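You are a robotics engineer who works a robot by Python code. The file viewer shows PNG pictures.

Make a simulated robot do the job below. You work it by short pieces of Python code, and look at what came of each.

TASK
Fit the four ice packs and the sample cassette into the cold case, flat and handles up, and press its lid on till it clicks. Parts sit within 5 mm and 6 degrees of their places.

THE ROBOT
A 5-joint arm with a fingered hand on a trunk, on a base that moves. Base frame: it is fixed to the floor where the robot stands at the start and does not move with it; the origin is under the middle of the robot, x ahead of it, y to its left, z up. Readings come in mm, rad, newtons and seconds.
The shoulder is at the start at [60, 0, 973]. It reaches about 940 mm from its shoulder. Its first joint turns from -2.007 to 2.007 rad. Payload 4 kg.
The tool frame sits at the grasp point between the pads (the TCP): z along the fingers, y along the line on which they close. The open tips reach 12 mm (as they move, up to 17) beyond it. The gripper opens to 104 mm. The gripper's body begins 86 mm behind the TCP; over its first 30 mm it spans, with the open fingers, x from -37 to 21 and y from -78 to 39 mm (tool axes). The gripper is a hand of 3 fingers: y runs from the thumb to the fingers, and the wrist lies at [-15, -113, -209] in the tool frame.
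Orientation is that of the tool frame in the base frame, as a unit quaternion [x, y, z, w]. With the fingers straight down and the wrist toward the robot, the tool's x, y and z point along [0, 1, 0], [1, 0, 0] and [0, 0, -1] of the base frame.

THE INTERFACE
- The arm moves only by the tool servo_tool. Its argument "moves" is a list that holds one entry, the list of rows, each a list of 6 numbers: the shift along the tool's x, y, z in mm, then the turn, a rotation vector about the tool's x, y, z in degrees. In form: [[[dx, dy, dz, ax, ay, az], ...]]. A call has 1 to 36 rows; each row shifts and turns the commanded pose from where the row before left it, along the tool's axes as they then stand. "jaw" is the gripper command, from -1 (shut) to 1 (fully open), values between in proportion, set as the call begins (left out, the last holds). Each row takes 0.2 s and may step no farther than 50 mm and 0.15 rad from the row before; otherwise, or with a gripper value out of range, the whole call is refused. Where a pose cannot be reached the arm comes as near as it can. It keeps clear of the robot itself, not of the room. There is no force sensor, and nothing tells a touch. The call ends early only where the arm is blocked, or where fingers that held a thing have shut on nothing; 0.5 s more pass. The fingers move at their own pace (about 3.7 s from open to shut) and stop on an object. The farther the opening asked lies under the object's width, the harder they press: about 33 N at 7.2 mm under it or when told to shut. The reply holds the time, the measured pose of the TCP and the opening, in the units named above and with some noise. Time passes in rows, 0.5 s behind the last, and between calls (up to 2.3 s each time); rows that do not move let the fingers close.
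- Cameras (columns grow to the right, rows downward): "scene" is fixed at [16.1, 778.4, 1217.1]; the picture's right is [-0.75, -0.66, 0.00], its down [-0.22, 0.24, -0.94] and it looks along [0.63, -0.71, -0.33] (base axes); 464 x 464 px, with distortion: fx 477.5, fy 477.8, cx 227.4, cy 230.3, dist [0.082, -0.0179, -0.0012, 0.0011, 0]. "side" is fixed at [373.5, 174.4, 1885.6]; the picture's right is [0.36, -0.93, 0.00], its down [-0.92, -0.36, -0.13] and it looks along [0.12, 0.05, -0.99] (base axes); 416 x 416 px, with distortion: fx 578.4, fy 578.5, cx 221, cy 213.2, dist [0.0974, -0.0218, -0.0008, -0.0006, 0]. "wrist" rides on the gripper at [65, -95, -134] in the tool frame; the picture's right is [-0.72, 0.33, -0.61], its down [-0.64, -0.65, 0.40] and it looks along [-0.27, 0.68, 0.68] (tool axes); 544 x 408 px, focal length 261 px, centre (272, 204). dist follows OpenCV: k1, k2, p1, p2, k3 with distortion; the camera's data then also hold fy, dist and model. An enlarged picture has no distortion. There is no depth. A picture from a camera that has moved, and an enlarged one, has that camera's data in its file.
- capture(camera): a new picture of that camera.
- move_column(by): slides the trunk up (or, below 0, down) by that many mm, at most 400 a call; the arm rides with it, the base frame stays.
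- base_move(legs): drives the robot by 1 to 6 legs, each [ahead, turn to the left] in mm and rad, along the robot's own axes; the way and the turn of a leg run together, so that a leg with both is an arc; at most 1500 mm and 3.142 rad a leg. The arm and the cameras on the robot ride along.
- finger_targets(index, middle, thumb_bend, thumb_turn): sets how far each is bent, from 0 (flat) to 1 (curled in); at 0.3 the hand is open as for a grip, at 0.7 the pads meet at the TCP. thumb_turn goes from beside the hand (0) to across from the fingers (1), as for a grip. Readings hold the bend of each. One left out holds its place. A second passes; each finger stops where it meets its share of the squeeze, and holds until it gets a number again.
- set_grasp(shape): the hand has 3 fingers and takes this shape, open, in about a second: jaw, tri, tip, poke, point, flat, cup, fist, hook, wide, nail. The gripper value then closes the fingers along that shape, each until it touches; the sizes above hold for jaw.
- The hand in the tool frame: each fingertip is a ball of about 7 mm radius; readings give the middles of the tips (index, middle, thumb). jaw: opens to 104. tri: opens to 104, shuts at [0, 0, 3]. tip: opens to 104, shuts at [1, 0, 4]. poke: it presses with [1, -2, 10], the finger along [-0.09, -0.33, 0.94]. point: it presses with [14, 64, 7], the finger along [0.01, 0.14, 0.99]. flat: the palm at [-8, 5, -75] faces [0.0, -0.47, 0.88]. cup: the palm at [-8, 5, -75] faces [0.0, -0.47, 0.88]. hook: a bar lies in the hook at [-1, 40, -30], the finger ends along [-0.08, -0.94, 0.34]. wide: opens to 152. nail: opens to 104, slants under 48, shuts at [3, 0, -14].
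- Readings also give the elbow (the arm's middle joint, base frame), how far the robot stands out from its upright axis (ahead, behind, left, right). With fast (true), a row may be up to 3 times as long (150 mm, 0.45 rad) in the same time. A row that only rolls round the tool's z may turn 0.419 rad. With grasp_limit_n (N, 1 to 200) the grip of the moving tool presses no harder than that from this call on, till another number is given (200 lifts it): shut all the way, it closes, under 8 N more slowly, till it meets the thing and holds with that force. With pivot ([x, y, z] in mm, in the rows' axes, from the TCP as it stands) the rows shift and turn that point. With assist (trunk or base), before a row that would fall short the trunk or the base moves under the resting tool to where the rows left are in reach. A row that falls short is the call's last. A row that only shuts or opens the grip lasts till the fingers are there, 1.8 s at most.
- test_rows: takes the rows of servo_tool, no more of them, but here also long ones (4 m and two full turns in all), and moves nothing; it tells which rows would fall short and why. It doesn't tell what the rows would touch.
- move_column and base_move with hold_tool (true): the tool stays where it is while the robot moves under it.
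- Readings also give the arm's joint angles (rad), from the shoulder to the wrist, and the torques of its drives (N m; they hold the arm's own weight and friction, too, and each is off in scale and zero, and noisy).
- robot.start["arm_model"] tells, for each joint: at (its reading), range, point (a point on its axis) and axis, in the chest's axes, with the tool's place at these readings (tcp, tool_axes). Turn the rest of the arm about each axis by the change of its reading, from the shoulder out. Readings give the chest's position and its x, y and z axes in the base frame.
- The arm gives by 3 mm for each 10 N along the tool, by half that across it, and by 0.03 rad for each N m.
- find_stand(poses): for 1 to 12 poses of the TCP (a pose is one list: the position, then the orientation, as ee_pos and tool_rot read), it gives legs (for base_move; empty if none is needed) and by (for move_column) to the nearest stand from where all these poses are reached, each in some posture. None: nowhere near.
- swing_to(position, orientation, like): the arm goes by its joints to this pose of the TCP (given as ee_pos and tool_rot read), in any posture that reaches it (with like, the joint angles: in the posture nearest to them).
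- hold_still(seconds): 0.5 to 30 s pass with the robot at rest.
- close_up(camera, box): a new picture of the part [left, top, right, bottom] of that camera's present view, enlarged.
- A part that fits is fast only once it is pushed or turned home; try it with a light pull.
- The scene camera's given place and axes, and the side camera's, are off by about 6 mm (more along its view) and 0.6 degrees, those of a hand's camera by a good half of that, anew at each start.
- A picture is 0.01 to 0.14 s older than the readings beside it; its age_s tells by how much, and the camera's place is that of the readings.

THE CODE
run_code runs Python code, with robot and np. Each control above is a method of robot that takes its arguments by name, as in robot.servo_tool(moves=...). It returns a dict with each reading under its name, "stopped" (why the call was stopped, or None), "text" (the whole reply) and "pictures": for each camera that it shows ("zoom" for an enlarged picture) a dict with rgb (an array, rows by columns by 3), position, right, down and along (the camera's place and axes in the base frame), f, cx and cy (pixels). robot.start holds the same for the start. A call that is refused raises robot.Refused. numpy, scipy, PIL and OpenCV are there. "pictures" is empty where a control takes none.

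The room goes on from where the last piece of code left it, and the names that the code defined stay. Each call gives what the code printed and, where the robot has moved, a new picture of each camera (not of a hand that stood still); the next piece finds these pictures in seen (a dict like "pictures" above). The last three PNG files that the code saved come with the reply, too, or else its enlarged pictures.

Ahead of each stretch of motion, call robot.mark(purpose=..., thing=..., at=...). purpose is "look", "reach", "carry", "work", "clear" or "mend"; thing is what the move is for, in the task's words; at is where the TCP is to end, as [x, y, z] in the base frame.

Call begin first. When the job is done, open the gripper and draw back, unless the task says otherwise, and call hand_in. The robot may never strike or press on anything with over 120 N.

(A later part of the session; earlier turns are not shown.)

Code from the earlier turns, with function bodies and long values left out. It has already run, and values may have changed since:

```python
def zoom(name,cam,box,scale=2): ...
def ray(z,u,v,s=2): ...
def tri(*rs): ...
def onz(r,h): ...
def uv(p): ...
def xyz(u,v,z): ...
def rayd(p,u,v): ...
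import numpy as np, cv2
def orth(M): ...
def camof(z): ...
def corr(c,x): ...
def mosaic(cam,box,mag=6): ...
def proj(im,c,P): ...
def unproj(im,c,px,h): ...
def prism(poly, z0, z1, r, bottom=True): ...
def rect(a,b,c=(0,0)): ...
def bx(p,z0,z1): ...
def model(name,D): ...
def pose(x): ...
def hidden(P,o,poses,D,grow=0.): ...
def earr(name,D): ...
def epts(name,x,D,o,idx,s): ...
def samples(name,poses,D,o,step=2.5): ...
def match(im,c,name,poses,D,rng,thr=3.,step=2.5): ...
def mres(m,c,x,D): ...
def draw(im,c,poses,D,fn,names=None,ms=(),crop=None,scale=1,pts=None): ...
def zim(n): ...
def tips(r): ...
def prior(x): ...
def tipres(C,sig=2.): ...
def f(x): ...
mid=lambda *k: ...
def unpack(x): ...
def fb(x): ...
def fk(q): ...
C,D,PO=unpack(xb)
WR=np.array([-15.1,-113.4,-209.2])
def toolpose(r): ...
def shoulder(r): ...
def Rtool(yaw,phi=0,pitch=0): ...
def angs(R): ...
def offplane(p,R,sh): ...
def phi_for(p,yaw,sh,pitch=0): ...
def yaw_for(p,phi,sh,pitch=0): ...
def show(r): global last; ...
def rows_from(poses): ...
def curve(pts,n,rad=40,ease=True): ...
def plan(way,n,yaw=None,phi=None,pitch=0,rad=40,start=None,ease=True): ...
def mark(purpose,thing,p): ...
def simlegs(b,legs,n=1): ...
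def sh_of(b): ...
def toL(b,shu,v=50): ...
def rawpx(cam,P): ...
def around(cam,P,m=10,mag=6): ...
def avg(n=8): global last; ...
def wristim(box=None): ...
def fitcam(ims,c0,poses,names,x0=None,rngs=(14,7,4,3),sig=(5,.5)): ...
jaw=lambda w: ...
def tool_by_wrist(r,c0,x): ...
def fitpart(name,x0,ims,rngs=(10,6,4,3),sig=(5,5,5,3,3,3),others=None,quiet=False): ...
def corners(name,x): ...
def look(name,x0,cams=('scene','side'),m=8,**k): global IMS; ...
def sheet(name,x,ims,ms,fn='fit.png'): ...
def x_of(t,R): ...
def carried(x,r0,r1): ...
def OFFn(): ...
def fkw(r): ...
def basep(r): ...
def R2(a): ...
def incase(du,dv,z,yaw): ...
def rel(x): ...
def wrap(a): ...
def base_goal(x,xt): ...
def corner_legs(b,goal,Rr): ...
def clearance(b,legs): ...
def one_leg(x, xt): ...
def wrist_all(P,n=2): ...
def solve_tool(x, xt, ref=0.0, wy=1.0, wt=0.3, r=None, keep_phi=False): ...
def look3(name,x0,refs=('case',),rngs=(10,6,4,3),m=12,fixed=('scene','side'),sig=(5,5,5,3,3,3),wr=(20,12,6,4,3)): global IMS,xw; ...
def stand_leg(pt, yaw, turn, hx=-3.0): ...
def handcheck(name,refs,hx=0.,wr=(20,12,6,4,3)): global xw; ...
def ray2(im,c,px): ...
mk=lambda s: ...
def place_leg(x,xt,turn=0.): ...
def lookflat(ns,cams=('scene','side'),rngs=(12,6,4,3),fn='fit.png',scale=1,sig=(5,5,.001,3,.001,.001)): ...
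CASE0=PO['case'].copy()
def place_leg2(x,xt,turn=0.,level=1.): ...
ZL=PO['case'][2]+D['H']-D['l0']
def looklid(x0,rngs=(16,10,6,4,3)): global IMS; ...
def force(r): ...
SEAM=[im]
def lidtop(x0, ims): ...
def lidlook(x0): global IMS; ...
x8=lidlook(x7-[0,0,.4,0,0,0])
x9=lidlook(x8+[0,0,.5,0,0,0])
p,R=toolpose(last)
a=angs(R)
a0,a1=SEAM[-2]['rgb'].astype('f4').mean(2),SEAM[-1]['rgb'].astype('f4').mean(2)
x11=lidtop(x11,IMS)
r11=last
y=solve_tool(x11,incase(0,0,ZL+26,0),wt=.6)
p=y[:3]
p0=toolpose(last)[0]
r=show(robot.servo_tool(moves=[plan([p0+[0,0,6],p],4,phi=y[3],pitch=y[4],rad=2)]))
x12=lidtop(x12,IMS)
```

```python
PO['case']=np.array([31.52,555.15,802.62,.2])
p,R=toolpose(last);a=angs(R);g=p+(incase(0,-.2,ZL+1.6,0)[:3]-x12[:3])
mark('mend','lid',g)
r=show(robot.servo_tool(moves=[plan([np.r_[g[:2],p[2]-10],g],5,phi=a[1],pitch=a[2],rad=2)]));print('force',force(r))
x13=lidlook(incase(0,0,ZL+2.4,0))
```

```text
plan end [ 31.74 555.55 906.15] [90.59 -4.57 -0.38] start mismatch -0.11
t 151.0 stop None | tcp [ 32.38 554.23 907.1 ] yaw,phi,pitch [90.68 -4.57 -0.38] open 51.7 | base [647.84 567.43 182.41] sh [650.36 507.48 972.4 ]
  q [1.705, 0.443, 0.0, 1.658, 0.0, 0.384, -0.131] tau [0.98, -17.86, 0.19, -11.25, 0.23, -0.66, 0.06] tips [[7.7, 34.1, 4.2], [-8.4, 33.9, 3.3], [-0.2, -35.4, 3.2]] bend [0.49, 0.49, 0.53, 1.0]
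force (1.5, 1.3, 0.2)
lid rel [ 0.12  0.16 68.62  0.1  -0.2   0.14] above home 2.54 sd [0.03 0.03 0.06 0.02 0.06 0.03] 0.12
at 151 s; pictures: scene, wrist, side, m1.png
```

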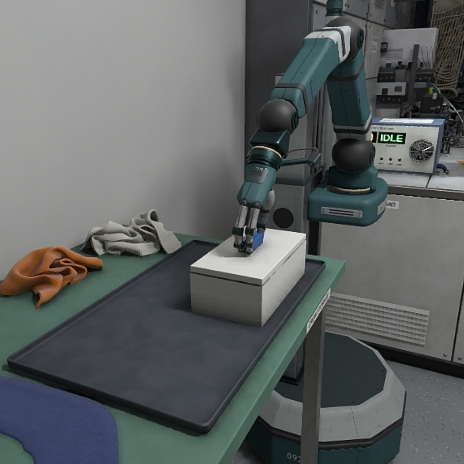

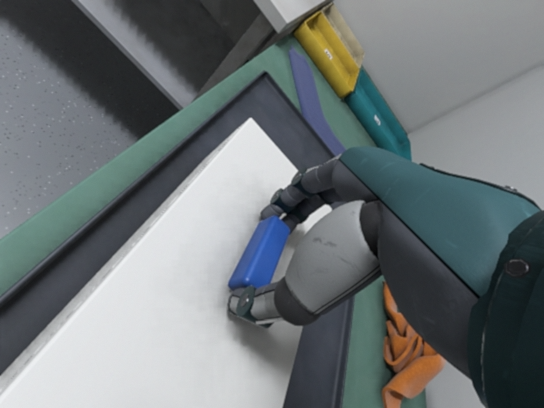

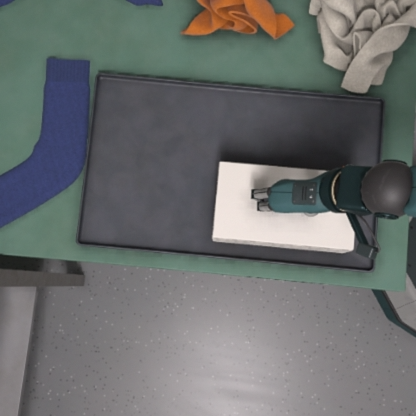

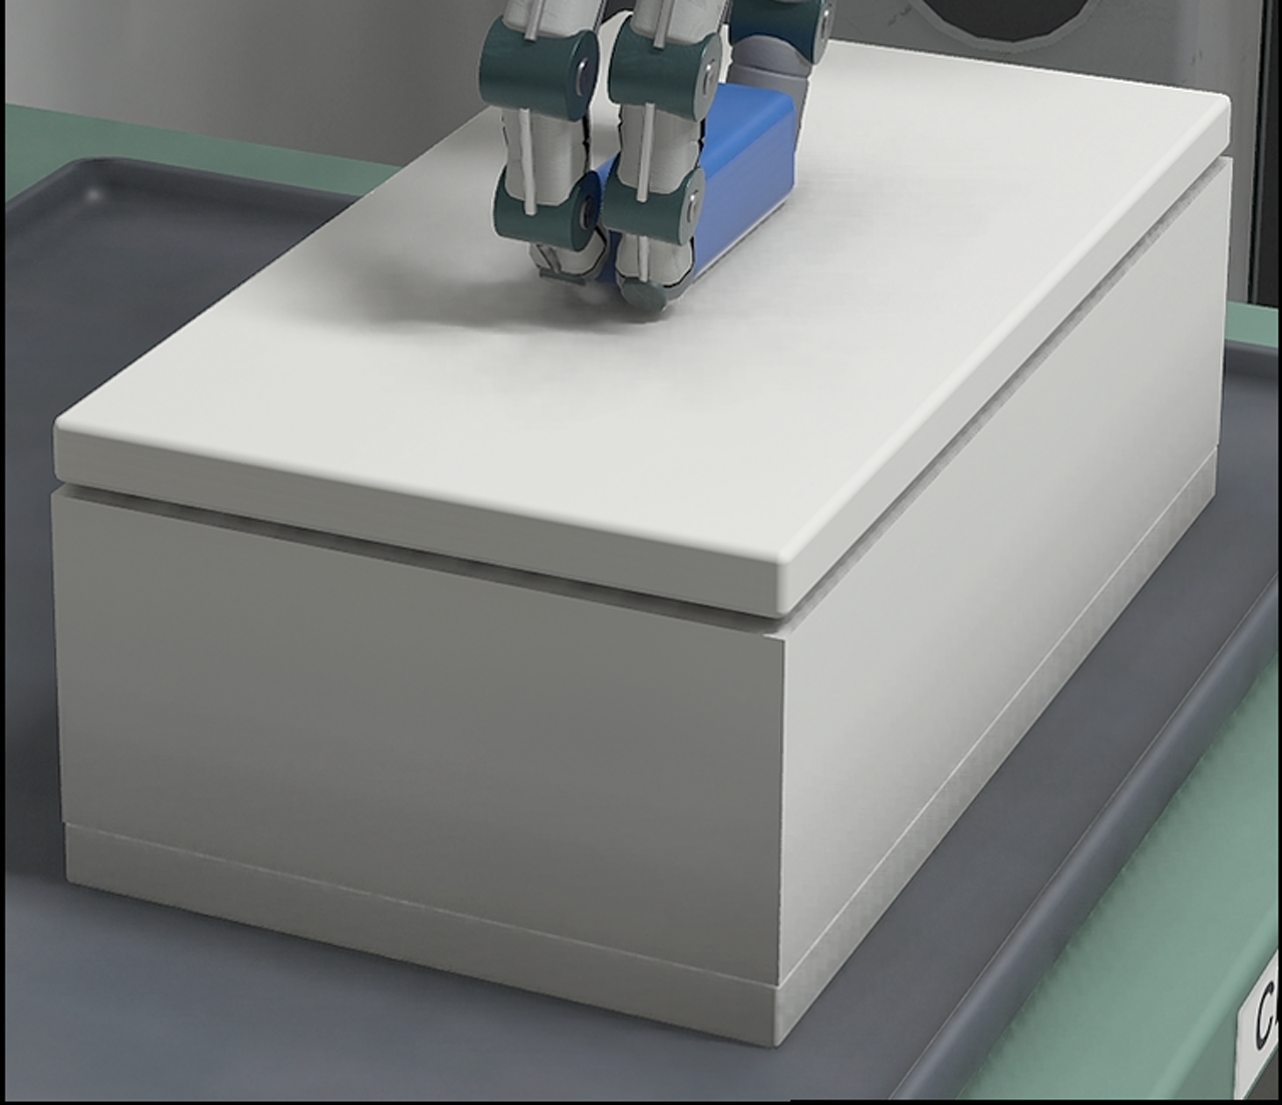

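```python
p,R=toolpose(last);a=angs(R)
mark('work','lid',p+[0,0,-4])
r=show(robot.servo_tool(moves=[plan([p+[0,0,-28]],8,phi=a[1],pitch=a[2])]));print('force',force(r))
x14=lidlook(incase(0,0,ZL+.8,0))
```

```text
plan end [ 32.38 554.23 879.1 ] [90.7  -4.57 -0.38] start mismatch 0.02
t 152.8 stop None | tcp [ 31.26 554.34 904.2 ] yaw,phi,pitch [90.48 -4.44 -1.1 ] open 52.5 | base [649.38 568.45 182.4 ] sh [651.89 508.5  973.39]
  q [1.705, 0.457, 0.0, 1.658, 0.0, 0.361, -0.126] tau [0.47, 10.43, 0.04, 12.1, 0.22, 2.59, -0.22] tips [[9.4, 33.4, 4.3], [-9.5, 32.8, 3.0], [-0.9, -36.1, 1.8]] bend [0.5, 0.5, 0.5, 1.0]
force (47.5, 54.3, 28.9)
lid rel [-0.12  0.21 66.93  0.16  0.06 -0.  ] above home 0.85 sd [0.03 0.03 0.06 0.02 0.06 0.03] 0.11
at 153 s; pictures: scene, wrist, side, m1.png
```

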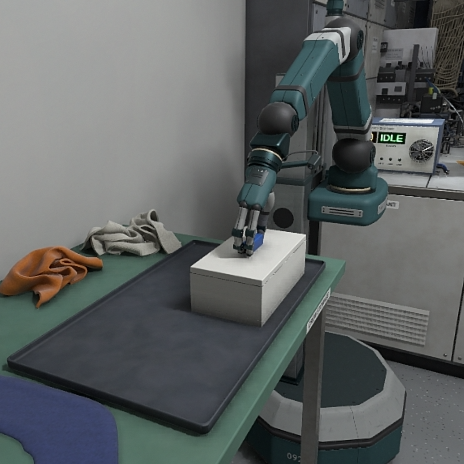

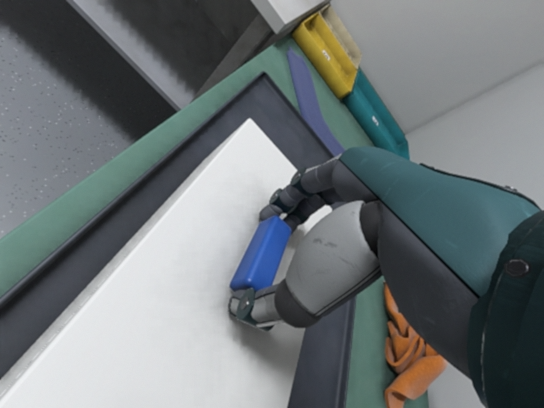

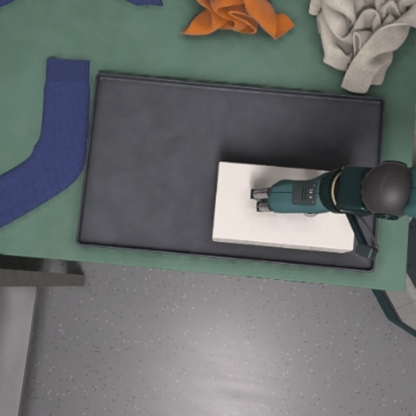

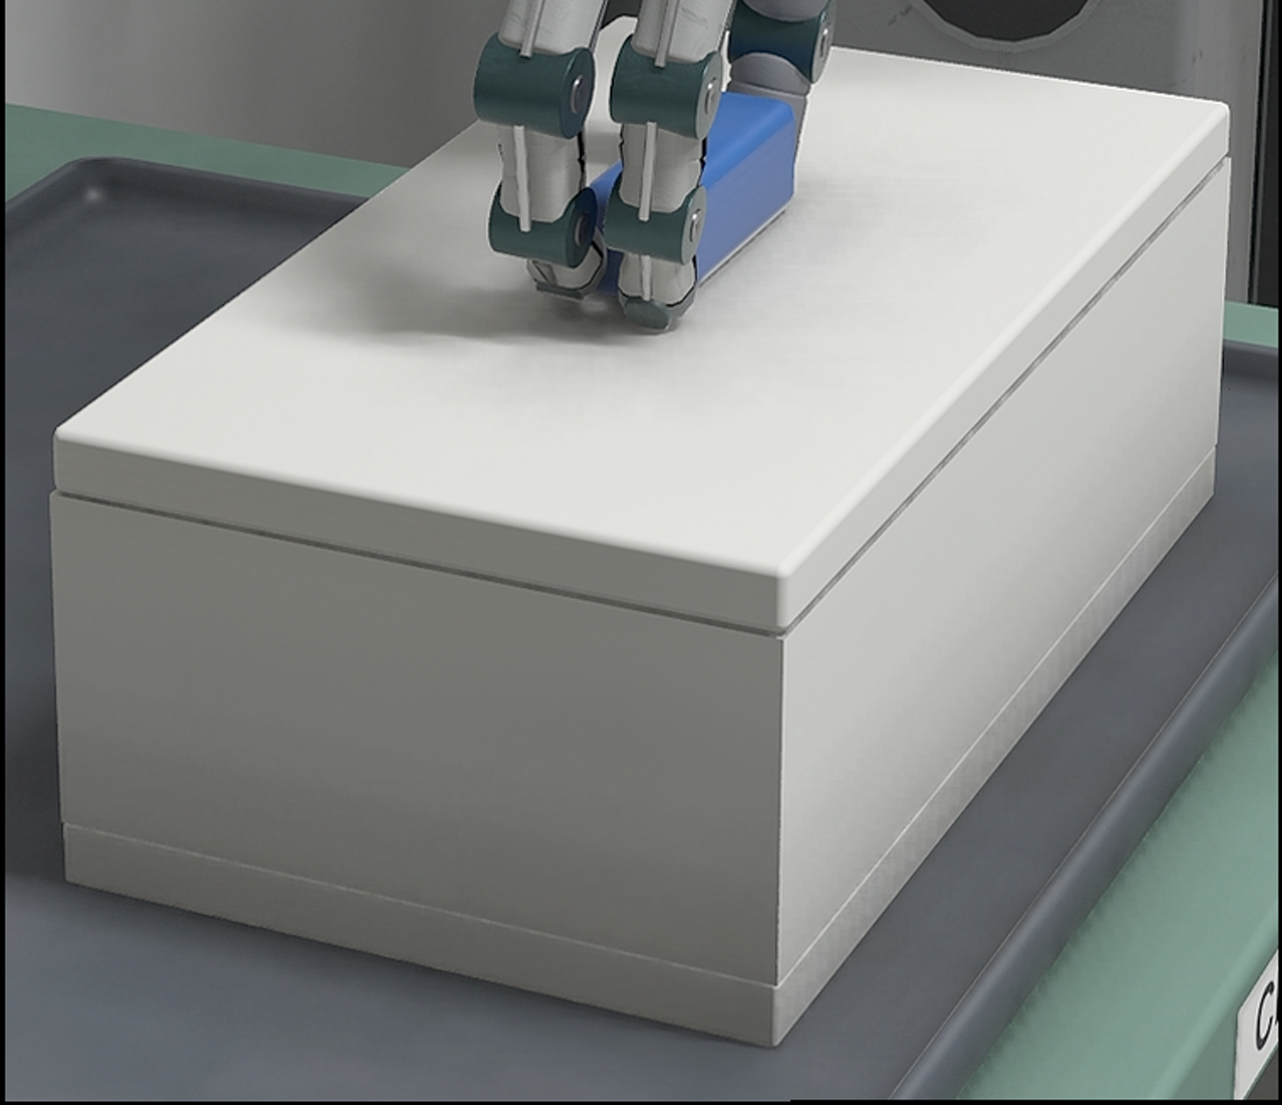

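```python
def shifts():
    a0,a1=REF['rgb'].astype('f4').mean(2),SEAM[-1]['rgb'].astype('f4').mean(2)
    for n,(l,t,r_,b) in {'case foot':(400,590,520,625),'case far foot':(700,270,735,310),'lid corner':(430,325,490,352),'lid far':(690,52,735,75)}.items():
        m=cv2.matchTemplate(a1[t-25:b+10,l-10:r_+10],a0[t:b,l:r_],cv2.TM_CCOEFF_NORMED);j=np.unravel_index(m.argmax(),m.shape);print(n,(j[1]-10,j[0]-25),round(float(m.max()),3),end=' | ')
    print()
REF=SEAM[-1]
p,R=toolpose(last);a=angs(R)
mark('work','lid',p+[0,0,2])
r=show(robot.servo_tool(moves=[plan([p+[0,0,30]],6,phi=a[1],pitch=a[2])]));print('force',force(r))
x15=lidlook(x14+[0,0,.3,0,0,0]);shifts()
```

```text
plan end [ 31.26 554.34 934.2 ] [90.53 -4.44 -1.1 ] start mismatch 0.04
t 154.2 stop None | tcp [ 31.63 555.28 905.9 ] yaw,phi,pitch [90.56 -4.54 -0.15] open 52.0 | base [646.55 568.   182.4 ] sh [649.06 508.06 972.4 ]
  q [1.705, 0.443, 0.0, 1.658, 0.0, 0.384, -0.129] tau [0.09, -21.8, 0.1, -13.12, 0.23, -0.6, 0.11] tips [[9.4, 33.7, 4.0], [-8.8, 33.9, 4.4], [0.8, -35.0, 2.9]] bend [0.49, 0.49, 0.53, 1.0]
force (-4.9, -3.0, 0.7)
lid rel [-0.12  0.23 67.    0.16  0.04 -0.01] above home 0.92 sd [0.03 0.03 0.06 0.02 0.06 0.03] 0.11
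case foot (np.int64(0), np.int64(0)) 0.995 | case far foot (np.int64(0), np.int64(0)) 0.999 | lid corner (np.int64(0), np.int64(0)) 0.998 | lid far (np.int64(0), np.int64(0)) 0.971 |
at 154 s; pictures: scene, wrist, side, m1.png
```

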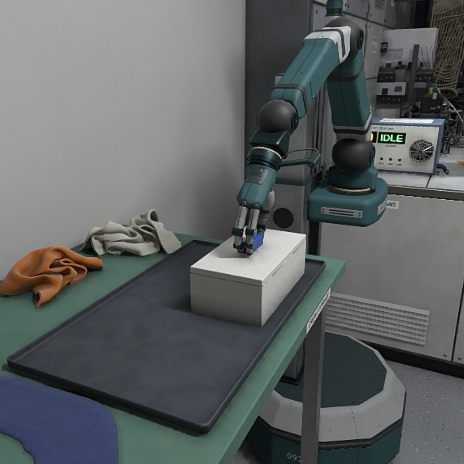

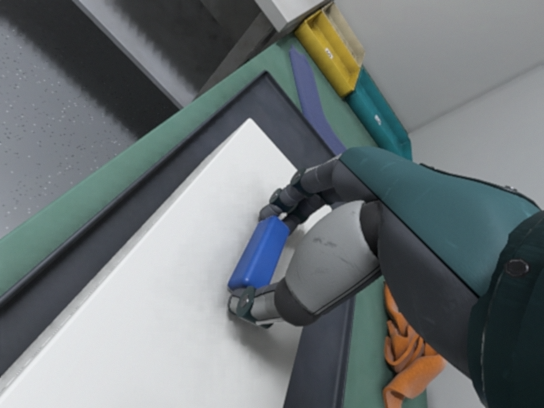

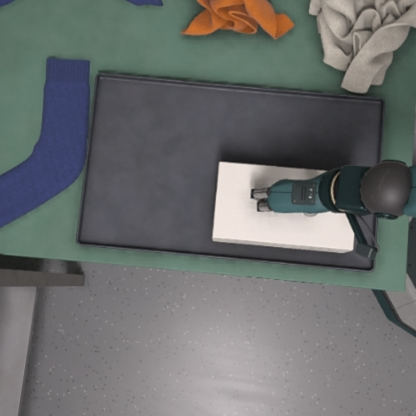

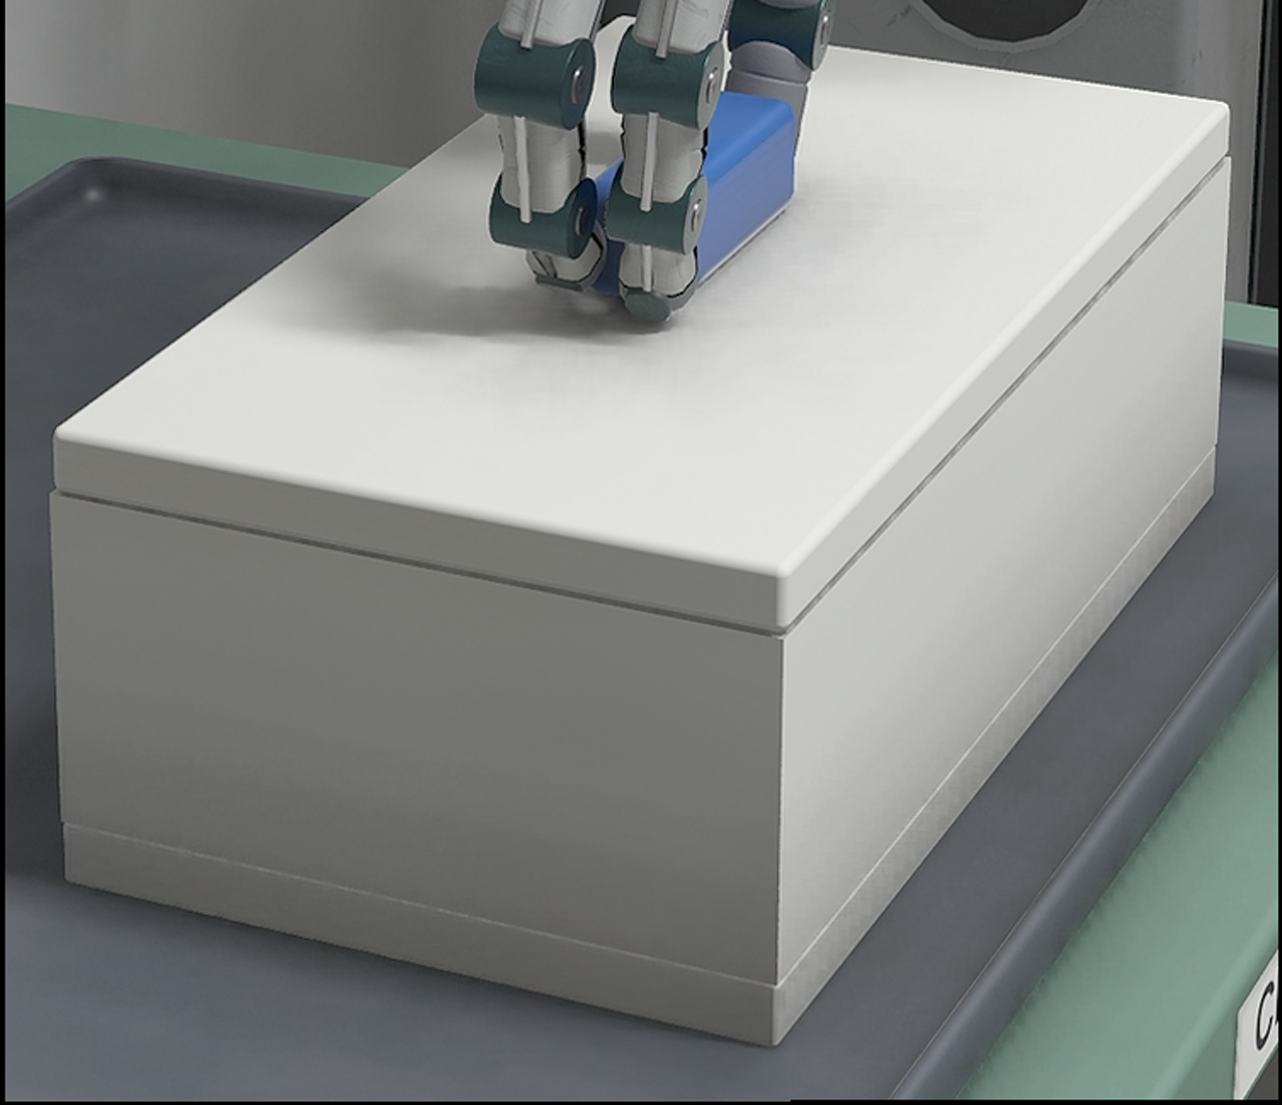

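```python
p,R=toolpose(last);a=angs(R)
mark('work','lid',p+[0,0,1])
r=show(robot.servo_tool(moves=[plan([p+[0,0,2.5]],2,phi=a[1],pitch=a[2],ease=False)]));print('force',force(r))
x16=lidlook(x15+[0,0,.5,0,0,0]);shifts()
```

```text
plan end [ 31.63 555.28 908.4 ] [90.64 -4.54 -0.15] start mismatch 0.08
t 154.9 stop None | tcp [ 32.46 555.25 910.7 ] yaw,phi,pitch [90.68 -4.57 -0.38] open 52.0 | base [647.08 568.06 182.4 ] sh [649.59 508.11 972.8 ]
  q [1.705, 0.438, 0.0, 1.651, 0.0, 0.394, -0.131] tau [0.25, -17.81, -0.06, -12.23, 0.21, -0.69, 0.14] tips [[9.4, 33.7, 4.0], [-8.8, 33.9, 4.4], [0.8, -35.0, 2.9]] bend [0.49, 0.49, 0.53, 1.0]
force (1.6, -1.0, -0.1)
lid rel [-0.07  1.92 67.01  0.43  0.13  0.24] above home 0.92 sd [0.04 0.06 0.21 0.03 0.2  0.1 ] 0.23
case foot (np.int64(0), np.int64(0)) 0.997 | case far foot (np.int64(0), np.int64(0)) 0.998 | lid corner (np.int64(1), np.int64(-20)) 0.995 | lid far (np.int64(0), np.int64(-25)) 0.896 |
at 155 s; pictures: scene, wrist, side, m1.png
```

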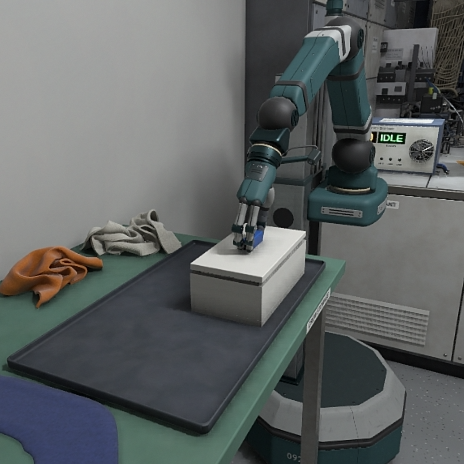

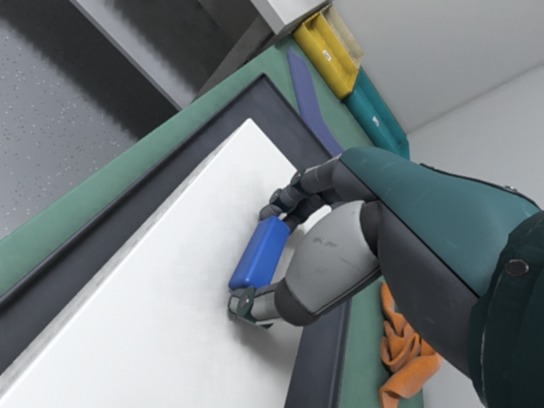

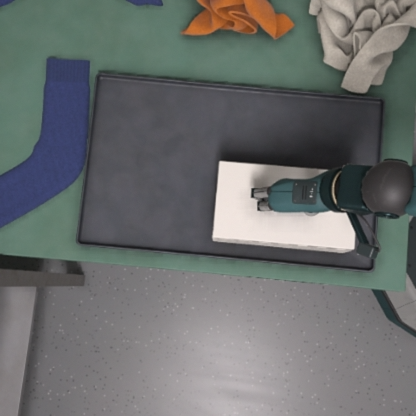

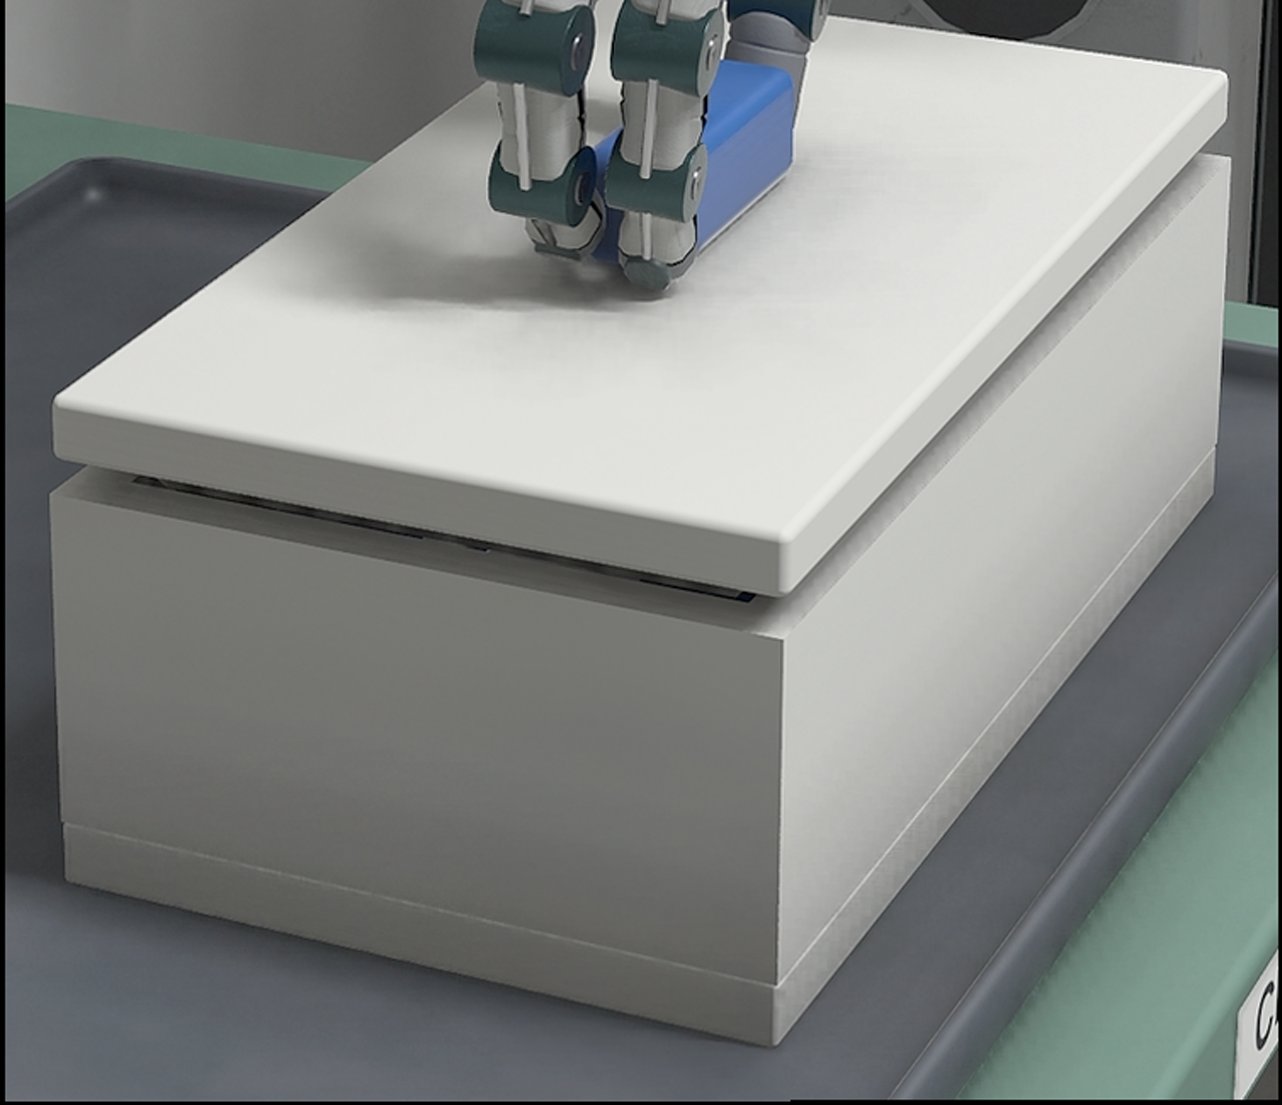

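```python
x17,_=fitpart('lid',incase(0,0,ZL+6.2,.2),IMS,rngs=(14,8,5,3),sig=(5,5,5,3,2,2));x17=lidtop(x17,IMS)
PO['lid']=x17;xc_,_=fitpart('case',PO['case'],IMS,rngs=(8,5,3),sig=(3,3,.001,1,.001,.001))
p,R=toolpose(last);a=angs(R);d_=np.r_[xc_[:2]-[0,.15],ZL+1.7]-x17[:3];print(d_)
mark('mend','lid',p+d_)
up=plan([p+[d_[0],d_[1],20]],4,phi=a[1],pitch=a[2])
dn=plan([p+d_],5,phi=a[1],pitch=a[2],start=(p+[d_[0],d_[1],20],R))
r=show(robot.servo_tool(moves=[up+[[0]*6]+dn]));print('force',force(r))
x18=lidlook(incase(0,0,ZL+2.4,0))
```

```text
fit lid [ 31.71 556.13 875.58   0.53  -0.06  -0.17] sd [0.03 0.03 0.03 0.02 0.02 0.01] med 0.26 [747, 558]
lid rel [ 0.16  0.57 73.16  0.34  0.08 -0.15] above home 7.07 sd [0.03 0.03 0.06 0.02 0.06 0.03] 0.14
fit case [ 31.58 555.56 802.62   0.24  -0.     0.  ] sd [0.07 0.03 0.   0.02 0.   0.  ] med 0.12 [402, 154]
[-0.09 -0.31 -5.37]
plan end [ 32.37 554.94 930.7 ] [90.69 -4.57 -0.38] start mismatch -0.02
plan end [ 32.37 554.94 905.33] [90.69 -4.57 -0.38] start mismatch 0.01
t 157.2 stop None | tcp [ 32.46 553.8  905.5 ] yaw,phi,pitch [90.68 -4.46 -0.39] open 52.0 | base [646.48 568.13 182.4 ] sh [648.99 508.18 972.11]
  q [1.705, 0.443, 0.0, 1.66, 0.0, 0.38, -0.129] tau [-0.07, -17.16, 0.03, -10.24, 0.19, -0.46, 0.12] tips [[9.4, 33.7, 4.0], [-8.8, 33.9, 4.4], [0.8, -35.0, 2.9]] bend [0.49, 0.49, 0.53, 1.0]
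force (2.7, 3.5, 1.9)
lid rel [ 0.27 -0.02 68.18  0.31  0.03 -0.02] above home 2.1 sd [0.03 0.03 0.06 0.03 0.06 0.03] 0.14
at 157 s; pictures: scene, wrist, side, m1.png
```

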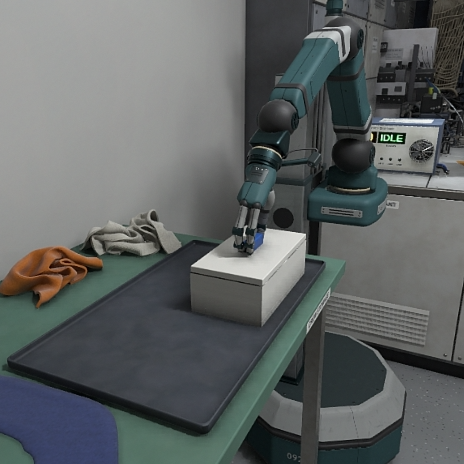

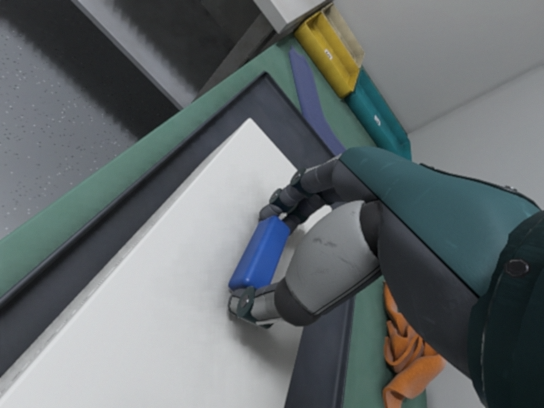

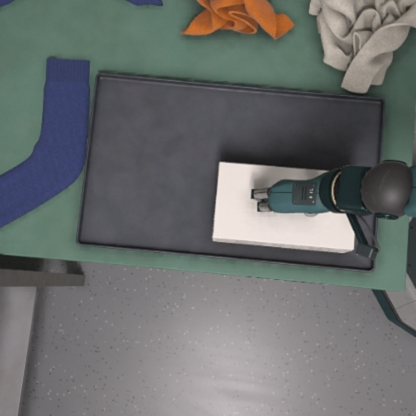

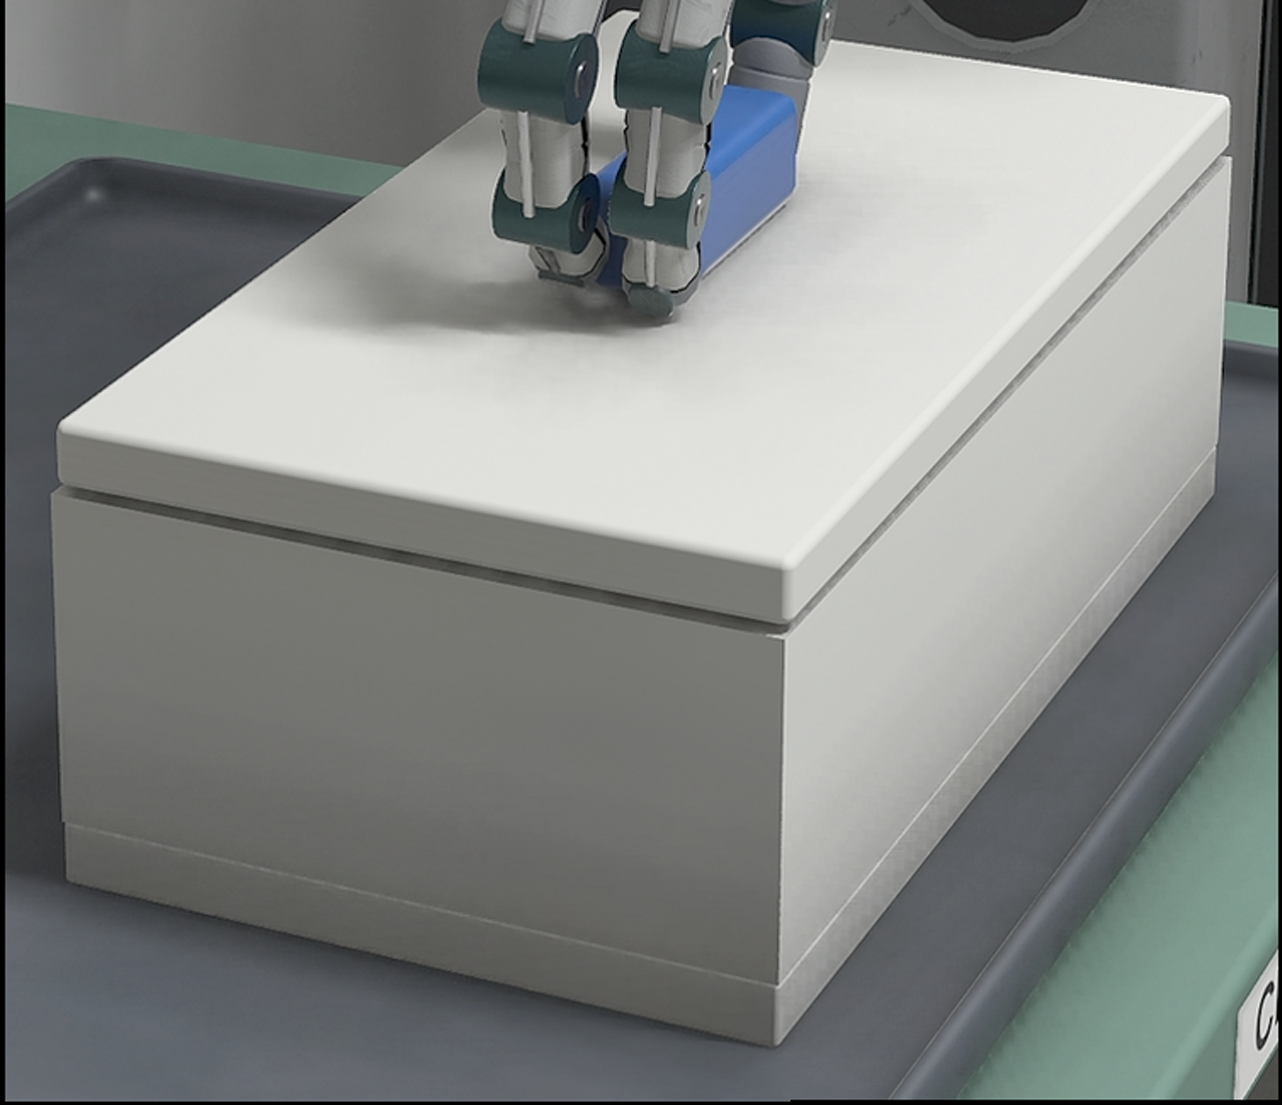

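```python
p,R=toolpose(last);a=angs(R)
mark('work','lid',p+[0,0,-3])
r=show(robot.servo_tool(moves=[plan([p+[0,0,-29]],8,phi=a[1],pitch=a[2])]));print('force',force(r))
x19=lidlook(incase(0,0,ZL+.9,0));REF=SEAM[-1]
assert x19[2]-ZL<1.1
p,R=toolpose(last);a=angs(R)
mark('work','lid',p+[0,0,2])
r=show(robot.servo_tool(moves=[plan([p+[0,0,31]],7,phi=a[1],pitch=a[2])]));print('force',force(r))
x20=lidlook(x19+[0,0,.3,0,0,0]);shifts()
```

```text
plan end [ 32.46 553.8  876.5 ] [90.63 -4.46 -0.39] start mismatch -0.05
t 158.9 stop None | tcp [ 31.21 554.88 903.5 ] yaw,phi,pitch [90.48 -4.44 -1.1 ] open 52.5 | base [650.49 567.61 182.41] sh [653.01 507.66 973.29]
  q [1.705, 0.459, 0.0, 1.656, 0.0, 0.36, -0.124] tau [1.18, 14.02, -0.17, 13.09, 0.24, 2.92, -0.27] tips [[9.3, 32.7, 3.8], [-8.7, 33.4, 3.0], [-0.5, -35.9, 1.9]] bend [0.5, 0.5, 0.5, 1.0]
force (53.4, 56.6, 31.9)
lid rel [-0.03  0.05 66.93  0.31  0.05  0.  ] above home 0.84 sd [0.03 0.03 0.06 0.02 0.06 0.03] 0.11
plan end [ 31.21 554.88 934.5 ] [90.41 -4.44 -1.1 ] start mismatch -0.07
t 160.5 stop None | tcp [ 31.58 554.36 904.1 ] yaw,phi,pitch [90.56 -4.54 -0.15] open 52.1 | base [646.78 567.73 182.4 ] sh [649.29 507.78 973.3 ]
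  q [1.705, 0.447, 0.0, 1.655, 0.0, 0.386, -0.129] tau [0.64, -22.23, -0.14, -14.75, 0.23, -0.98, 0.08] tips [[8.8, 33.4, 4.8], [-8.5, 33.9, 4.3], [-0.6, -35.6, 2.6]] bend [0.49, 0.5, 0.53, 1.0]
force (-5.6, -6.7, -2.7)
lid rel [-0.03  0.07 67.02  0.32  0.03  0.  ] above home 0.94 sd [0.03 0.03 0.06 0.02 0.06 0.03] 0.1
case foot (np.int64(0), np.int64(0)) 0.995 | case far foot (np.int64(0), np.int64(0)) 0.998 | lid corner (np.int64(0), np.int64(0)) 0.997 | lid far (np.int64(0), np.int64(0)) 0.962 |
at 161 s; pictures: scene, wrist, side, m1.png
```

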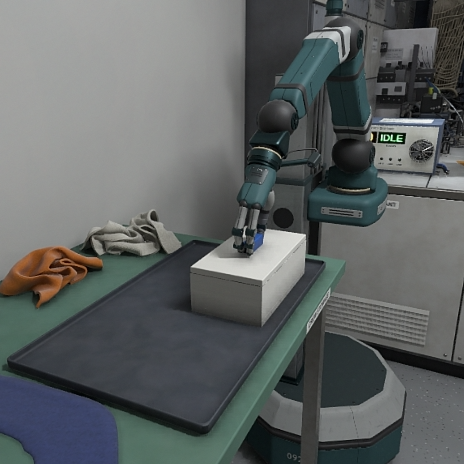

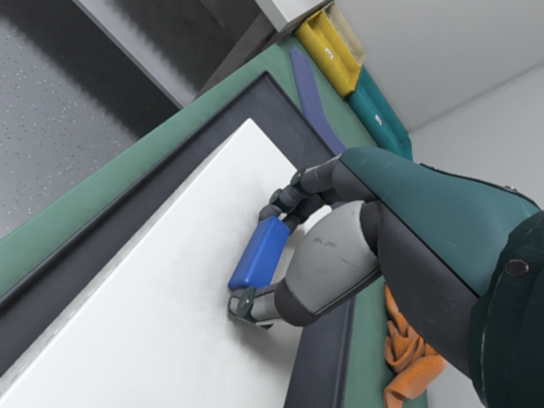

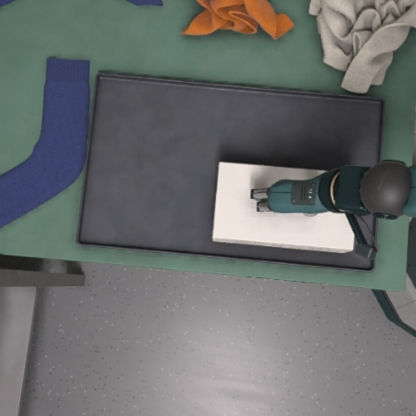

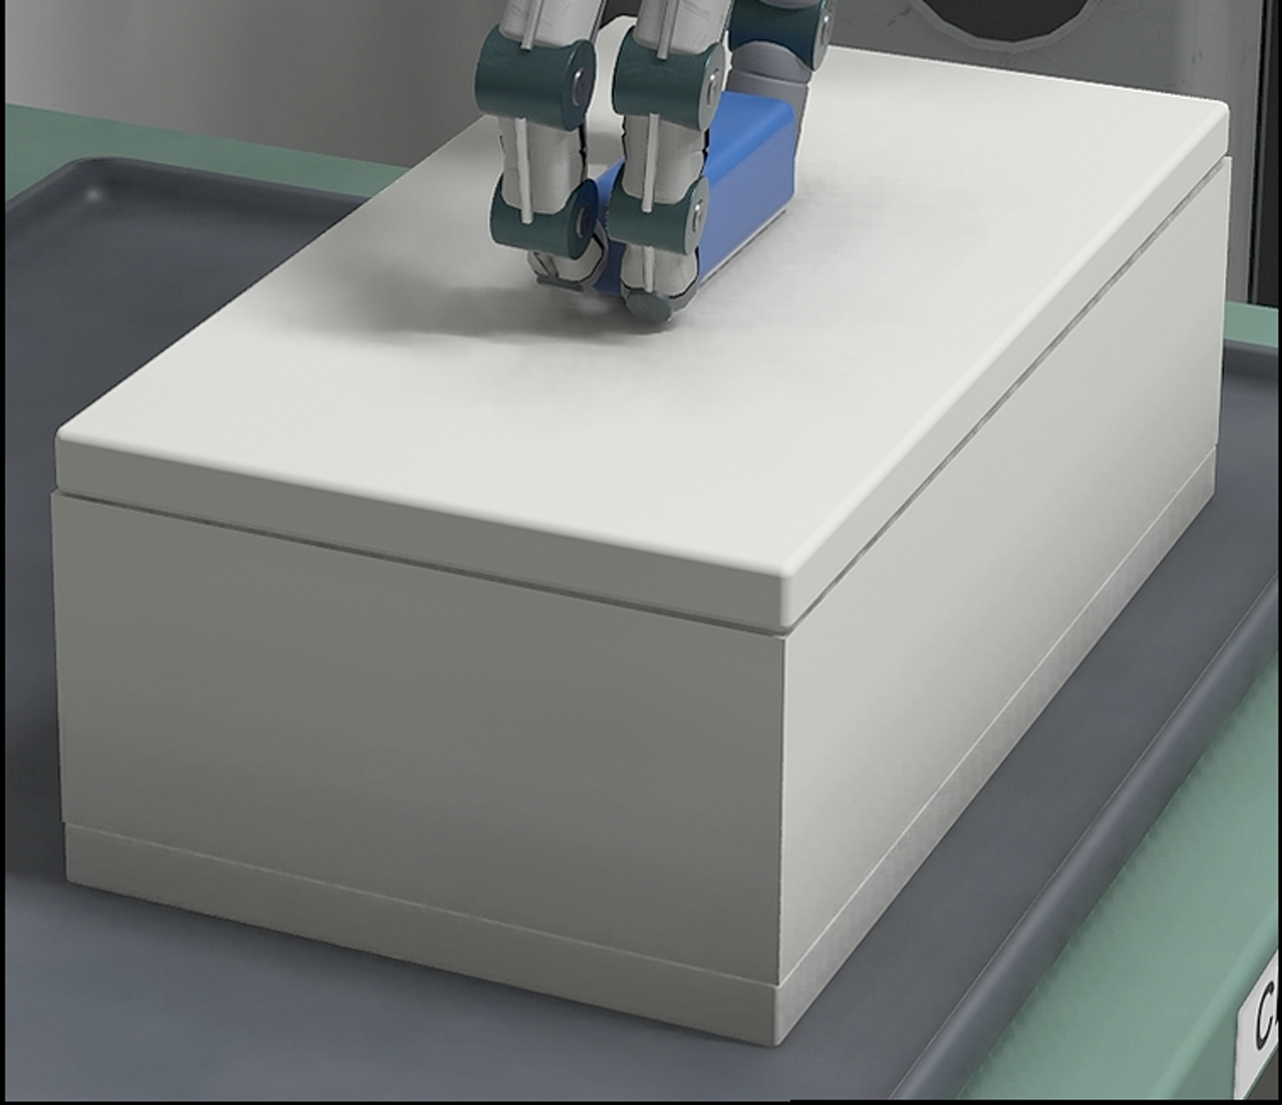

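```python
p,R=toolpose(last);a=angs(R)
d_=shoulder(last)-(p+R@WR);d_[2]=0;d_/=np.linalg.norm(d_);g=p+[0,0,125]+70*d_
mark('clear','lid',g)
r=show(robot.servo_tool(moves=[plan([p+[0,0,-3]],1,phi=a[1],pitch=a[2],ease=False)]));print('force',force(r))
p,R=toolpose(last);a=angs(R)
r=show(robot.servo_tool(moves=[[[0]*6]],jaw=jaw(80)))
assert r['opening']>70
p,R=toolpose(last);a=angs(R)
r=show(robot.servo_tool(moves=[plan([p+[0,0,50],g],8,phi=a[1],pitch=a[2],rad=20)],jaw=1))
x21=lidlook(x20);shifts()
PO['lid']=x21;xc_,_=fitpart('case',PO['case'],IMS,rngs=(8,5,3),sig=(3,3,.001,1,.001,.001));print('case start',CASE0)
```

```text
plan end [ 31.58 554.36 901.1 ] [90.7  -4.54 -0.15] start mismatch 0.14
t 161.1 stop None | tcp [ 31.51 553.75 906.7 ] yaw,phi,pitch [90.69 -4.59 -0.49] open 52.1 | base [647.22 567.81 182.4 ] sh [649.73 507.87 973.61]
  q [1.705, 0.445, 0.0, 1.658, 0.0, 0.382, -0.129] tau [0.82, -17.35, 0.0, -11.59, 0.21, -0.56, 0.07] tips [[8.8, 33.4, 4.8], [-8.5, 33.9, 4.3], [-0.6, -35.6, 2.6]] bend [0.49, 0.5, 0.53, 1.0]
force (2.4, 0.5, 1.1)
t 162.5 stop None | tcp [ 31.58 553.63 906.6 ] yaw,phi,pitch [90.8  -4.59 -0.48] open 80.0 | base [647.32 567.78 182.4 ] sh [649.83 507.84 973.6 ]
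  q [1.705, 0.447, 0.0, 1.656, 0.0, 0.382, -0.131] tau [0.38, -17.3, -0.07, -11.05, 0.2, -0.59, 0.11] tips [[8.7, 46.9, 4.0], [-9.1, 47.1, 4.3], [-0.4, -49.2, 3.3]] bend [0.39, 0.39, 0.4, 0.99]
plan end [ 101.29  547.97 1029.1 ] [90.73 -4.59 -0.48] start mismatch -0.0
t 164.6 stop None | tcp [ 101.94  550.22 1027.3 ] yaw,phi,pitch [90.69 -4.7  -0.47] open 101.0 | base [647.34 567.88 182.4 ] sh [649.86 507.93 972.7 ]
  q [1.707, 0.14, 0.0, 1.724, 0.0, 0.62, -0.133] tau [0.68, -11.99, 0.14, -11.9, 0.24, -0.51, 0.08] tips [[9.3, 60.3, 3.4], [-9.2, 58.6, 3.6], [0.0, -59.2, 2.0]] bend [0.3, 0.3, 0.31, 0.97]
lid rel [ 0.17 -0.07 68.31  0.34 -0.06  0.03] above home 2.22 sd [0.03 0.03 0.05 0.02 0.04 0.02] 0.1
case foot (np.int64(0), np.int64(0)) 0.995 | case far foot (np.int64(0), np.int64(0)) 0.998 | lid corner (np.int64(1), np.int64(-5)) 0.996 | lid far (np.int64(0), np.int64(-4)) 0.91 | 
fit case [ 31.76 555.45 802.62   0.26  -0.     0.  ] sd [0.08 0.04 0.   0.02 0.   0.  ] med 0.1 [395, 48]
case start [ 31.94 553.22 802.62   0.1 ]
at 165 s; pictures: scene, wrist, side, m1.png
```

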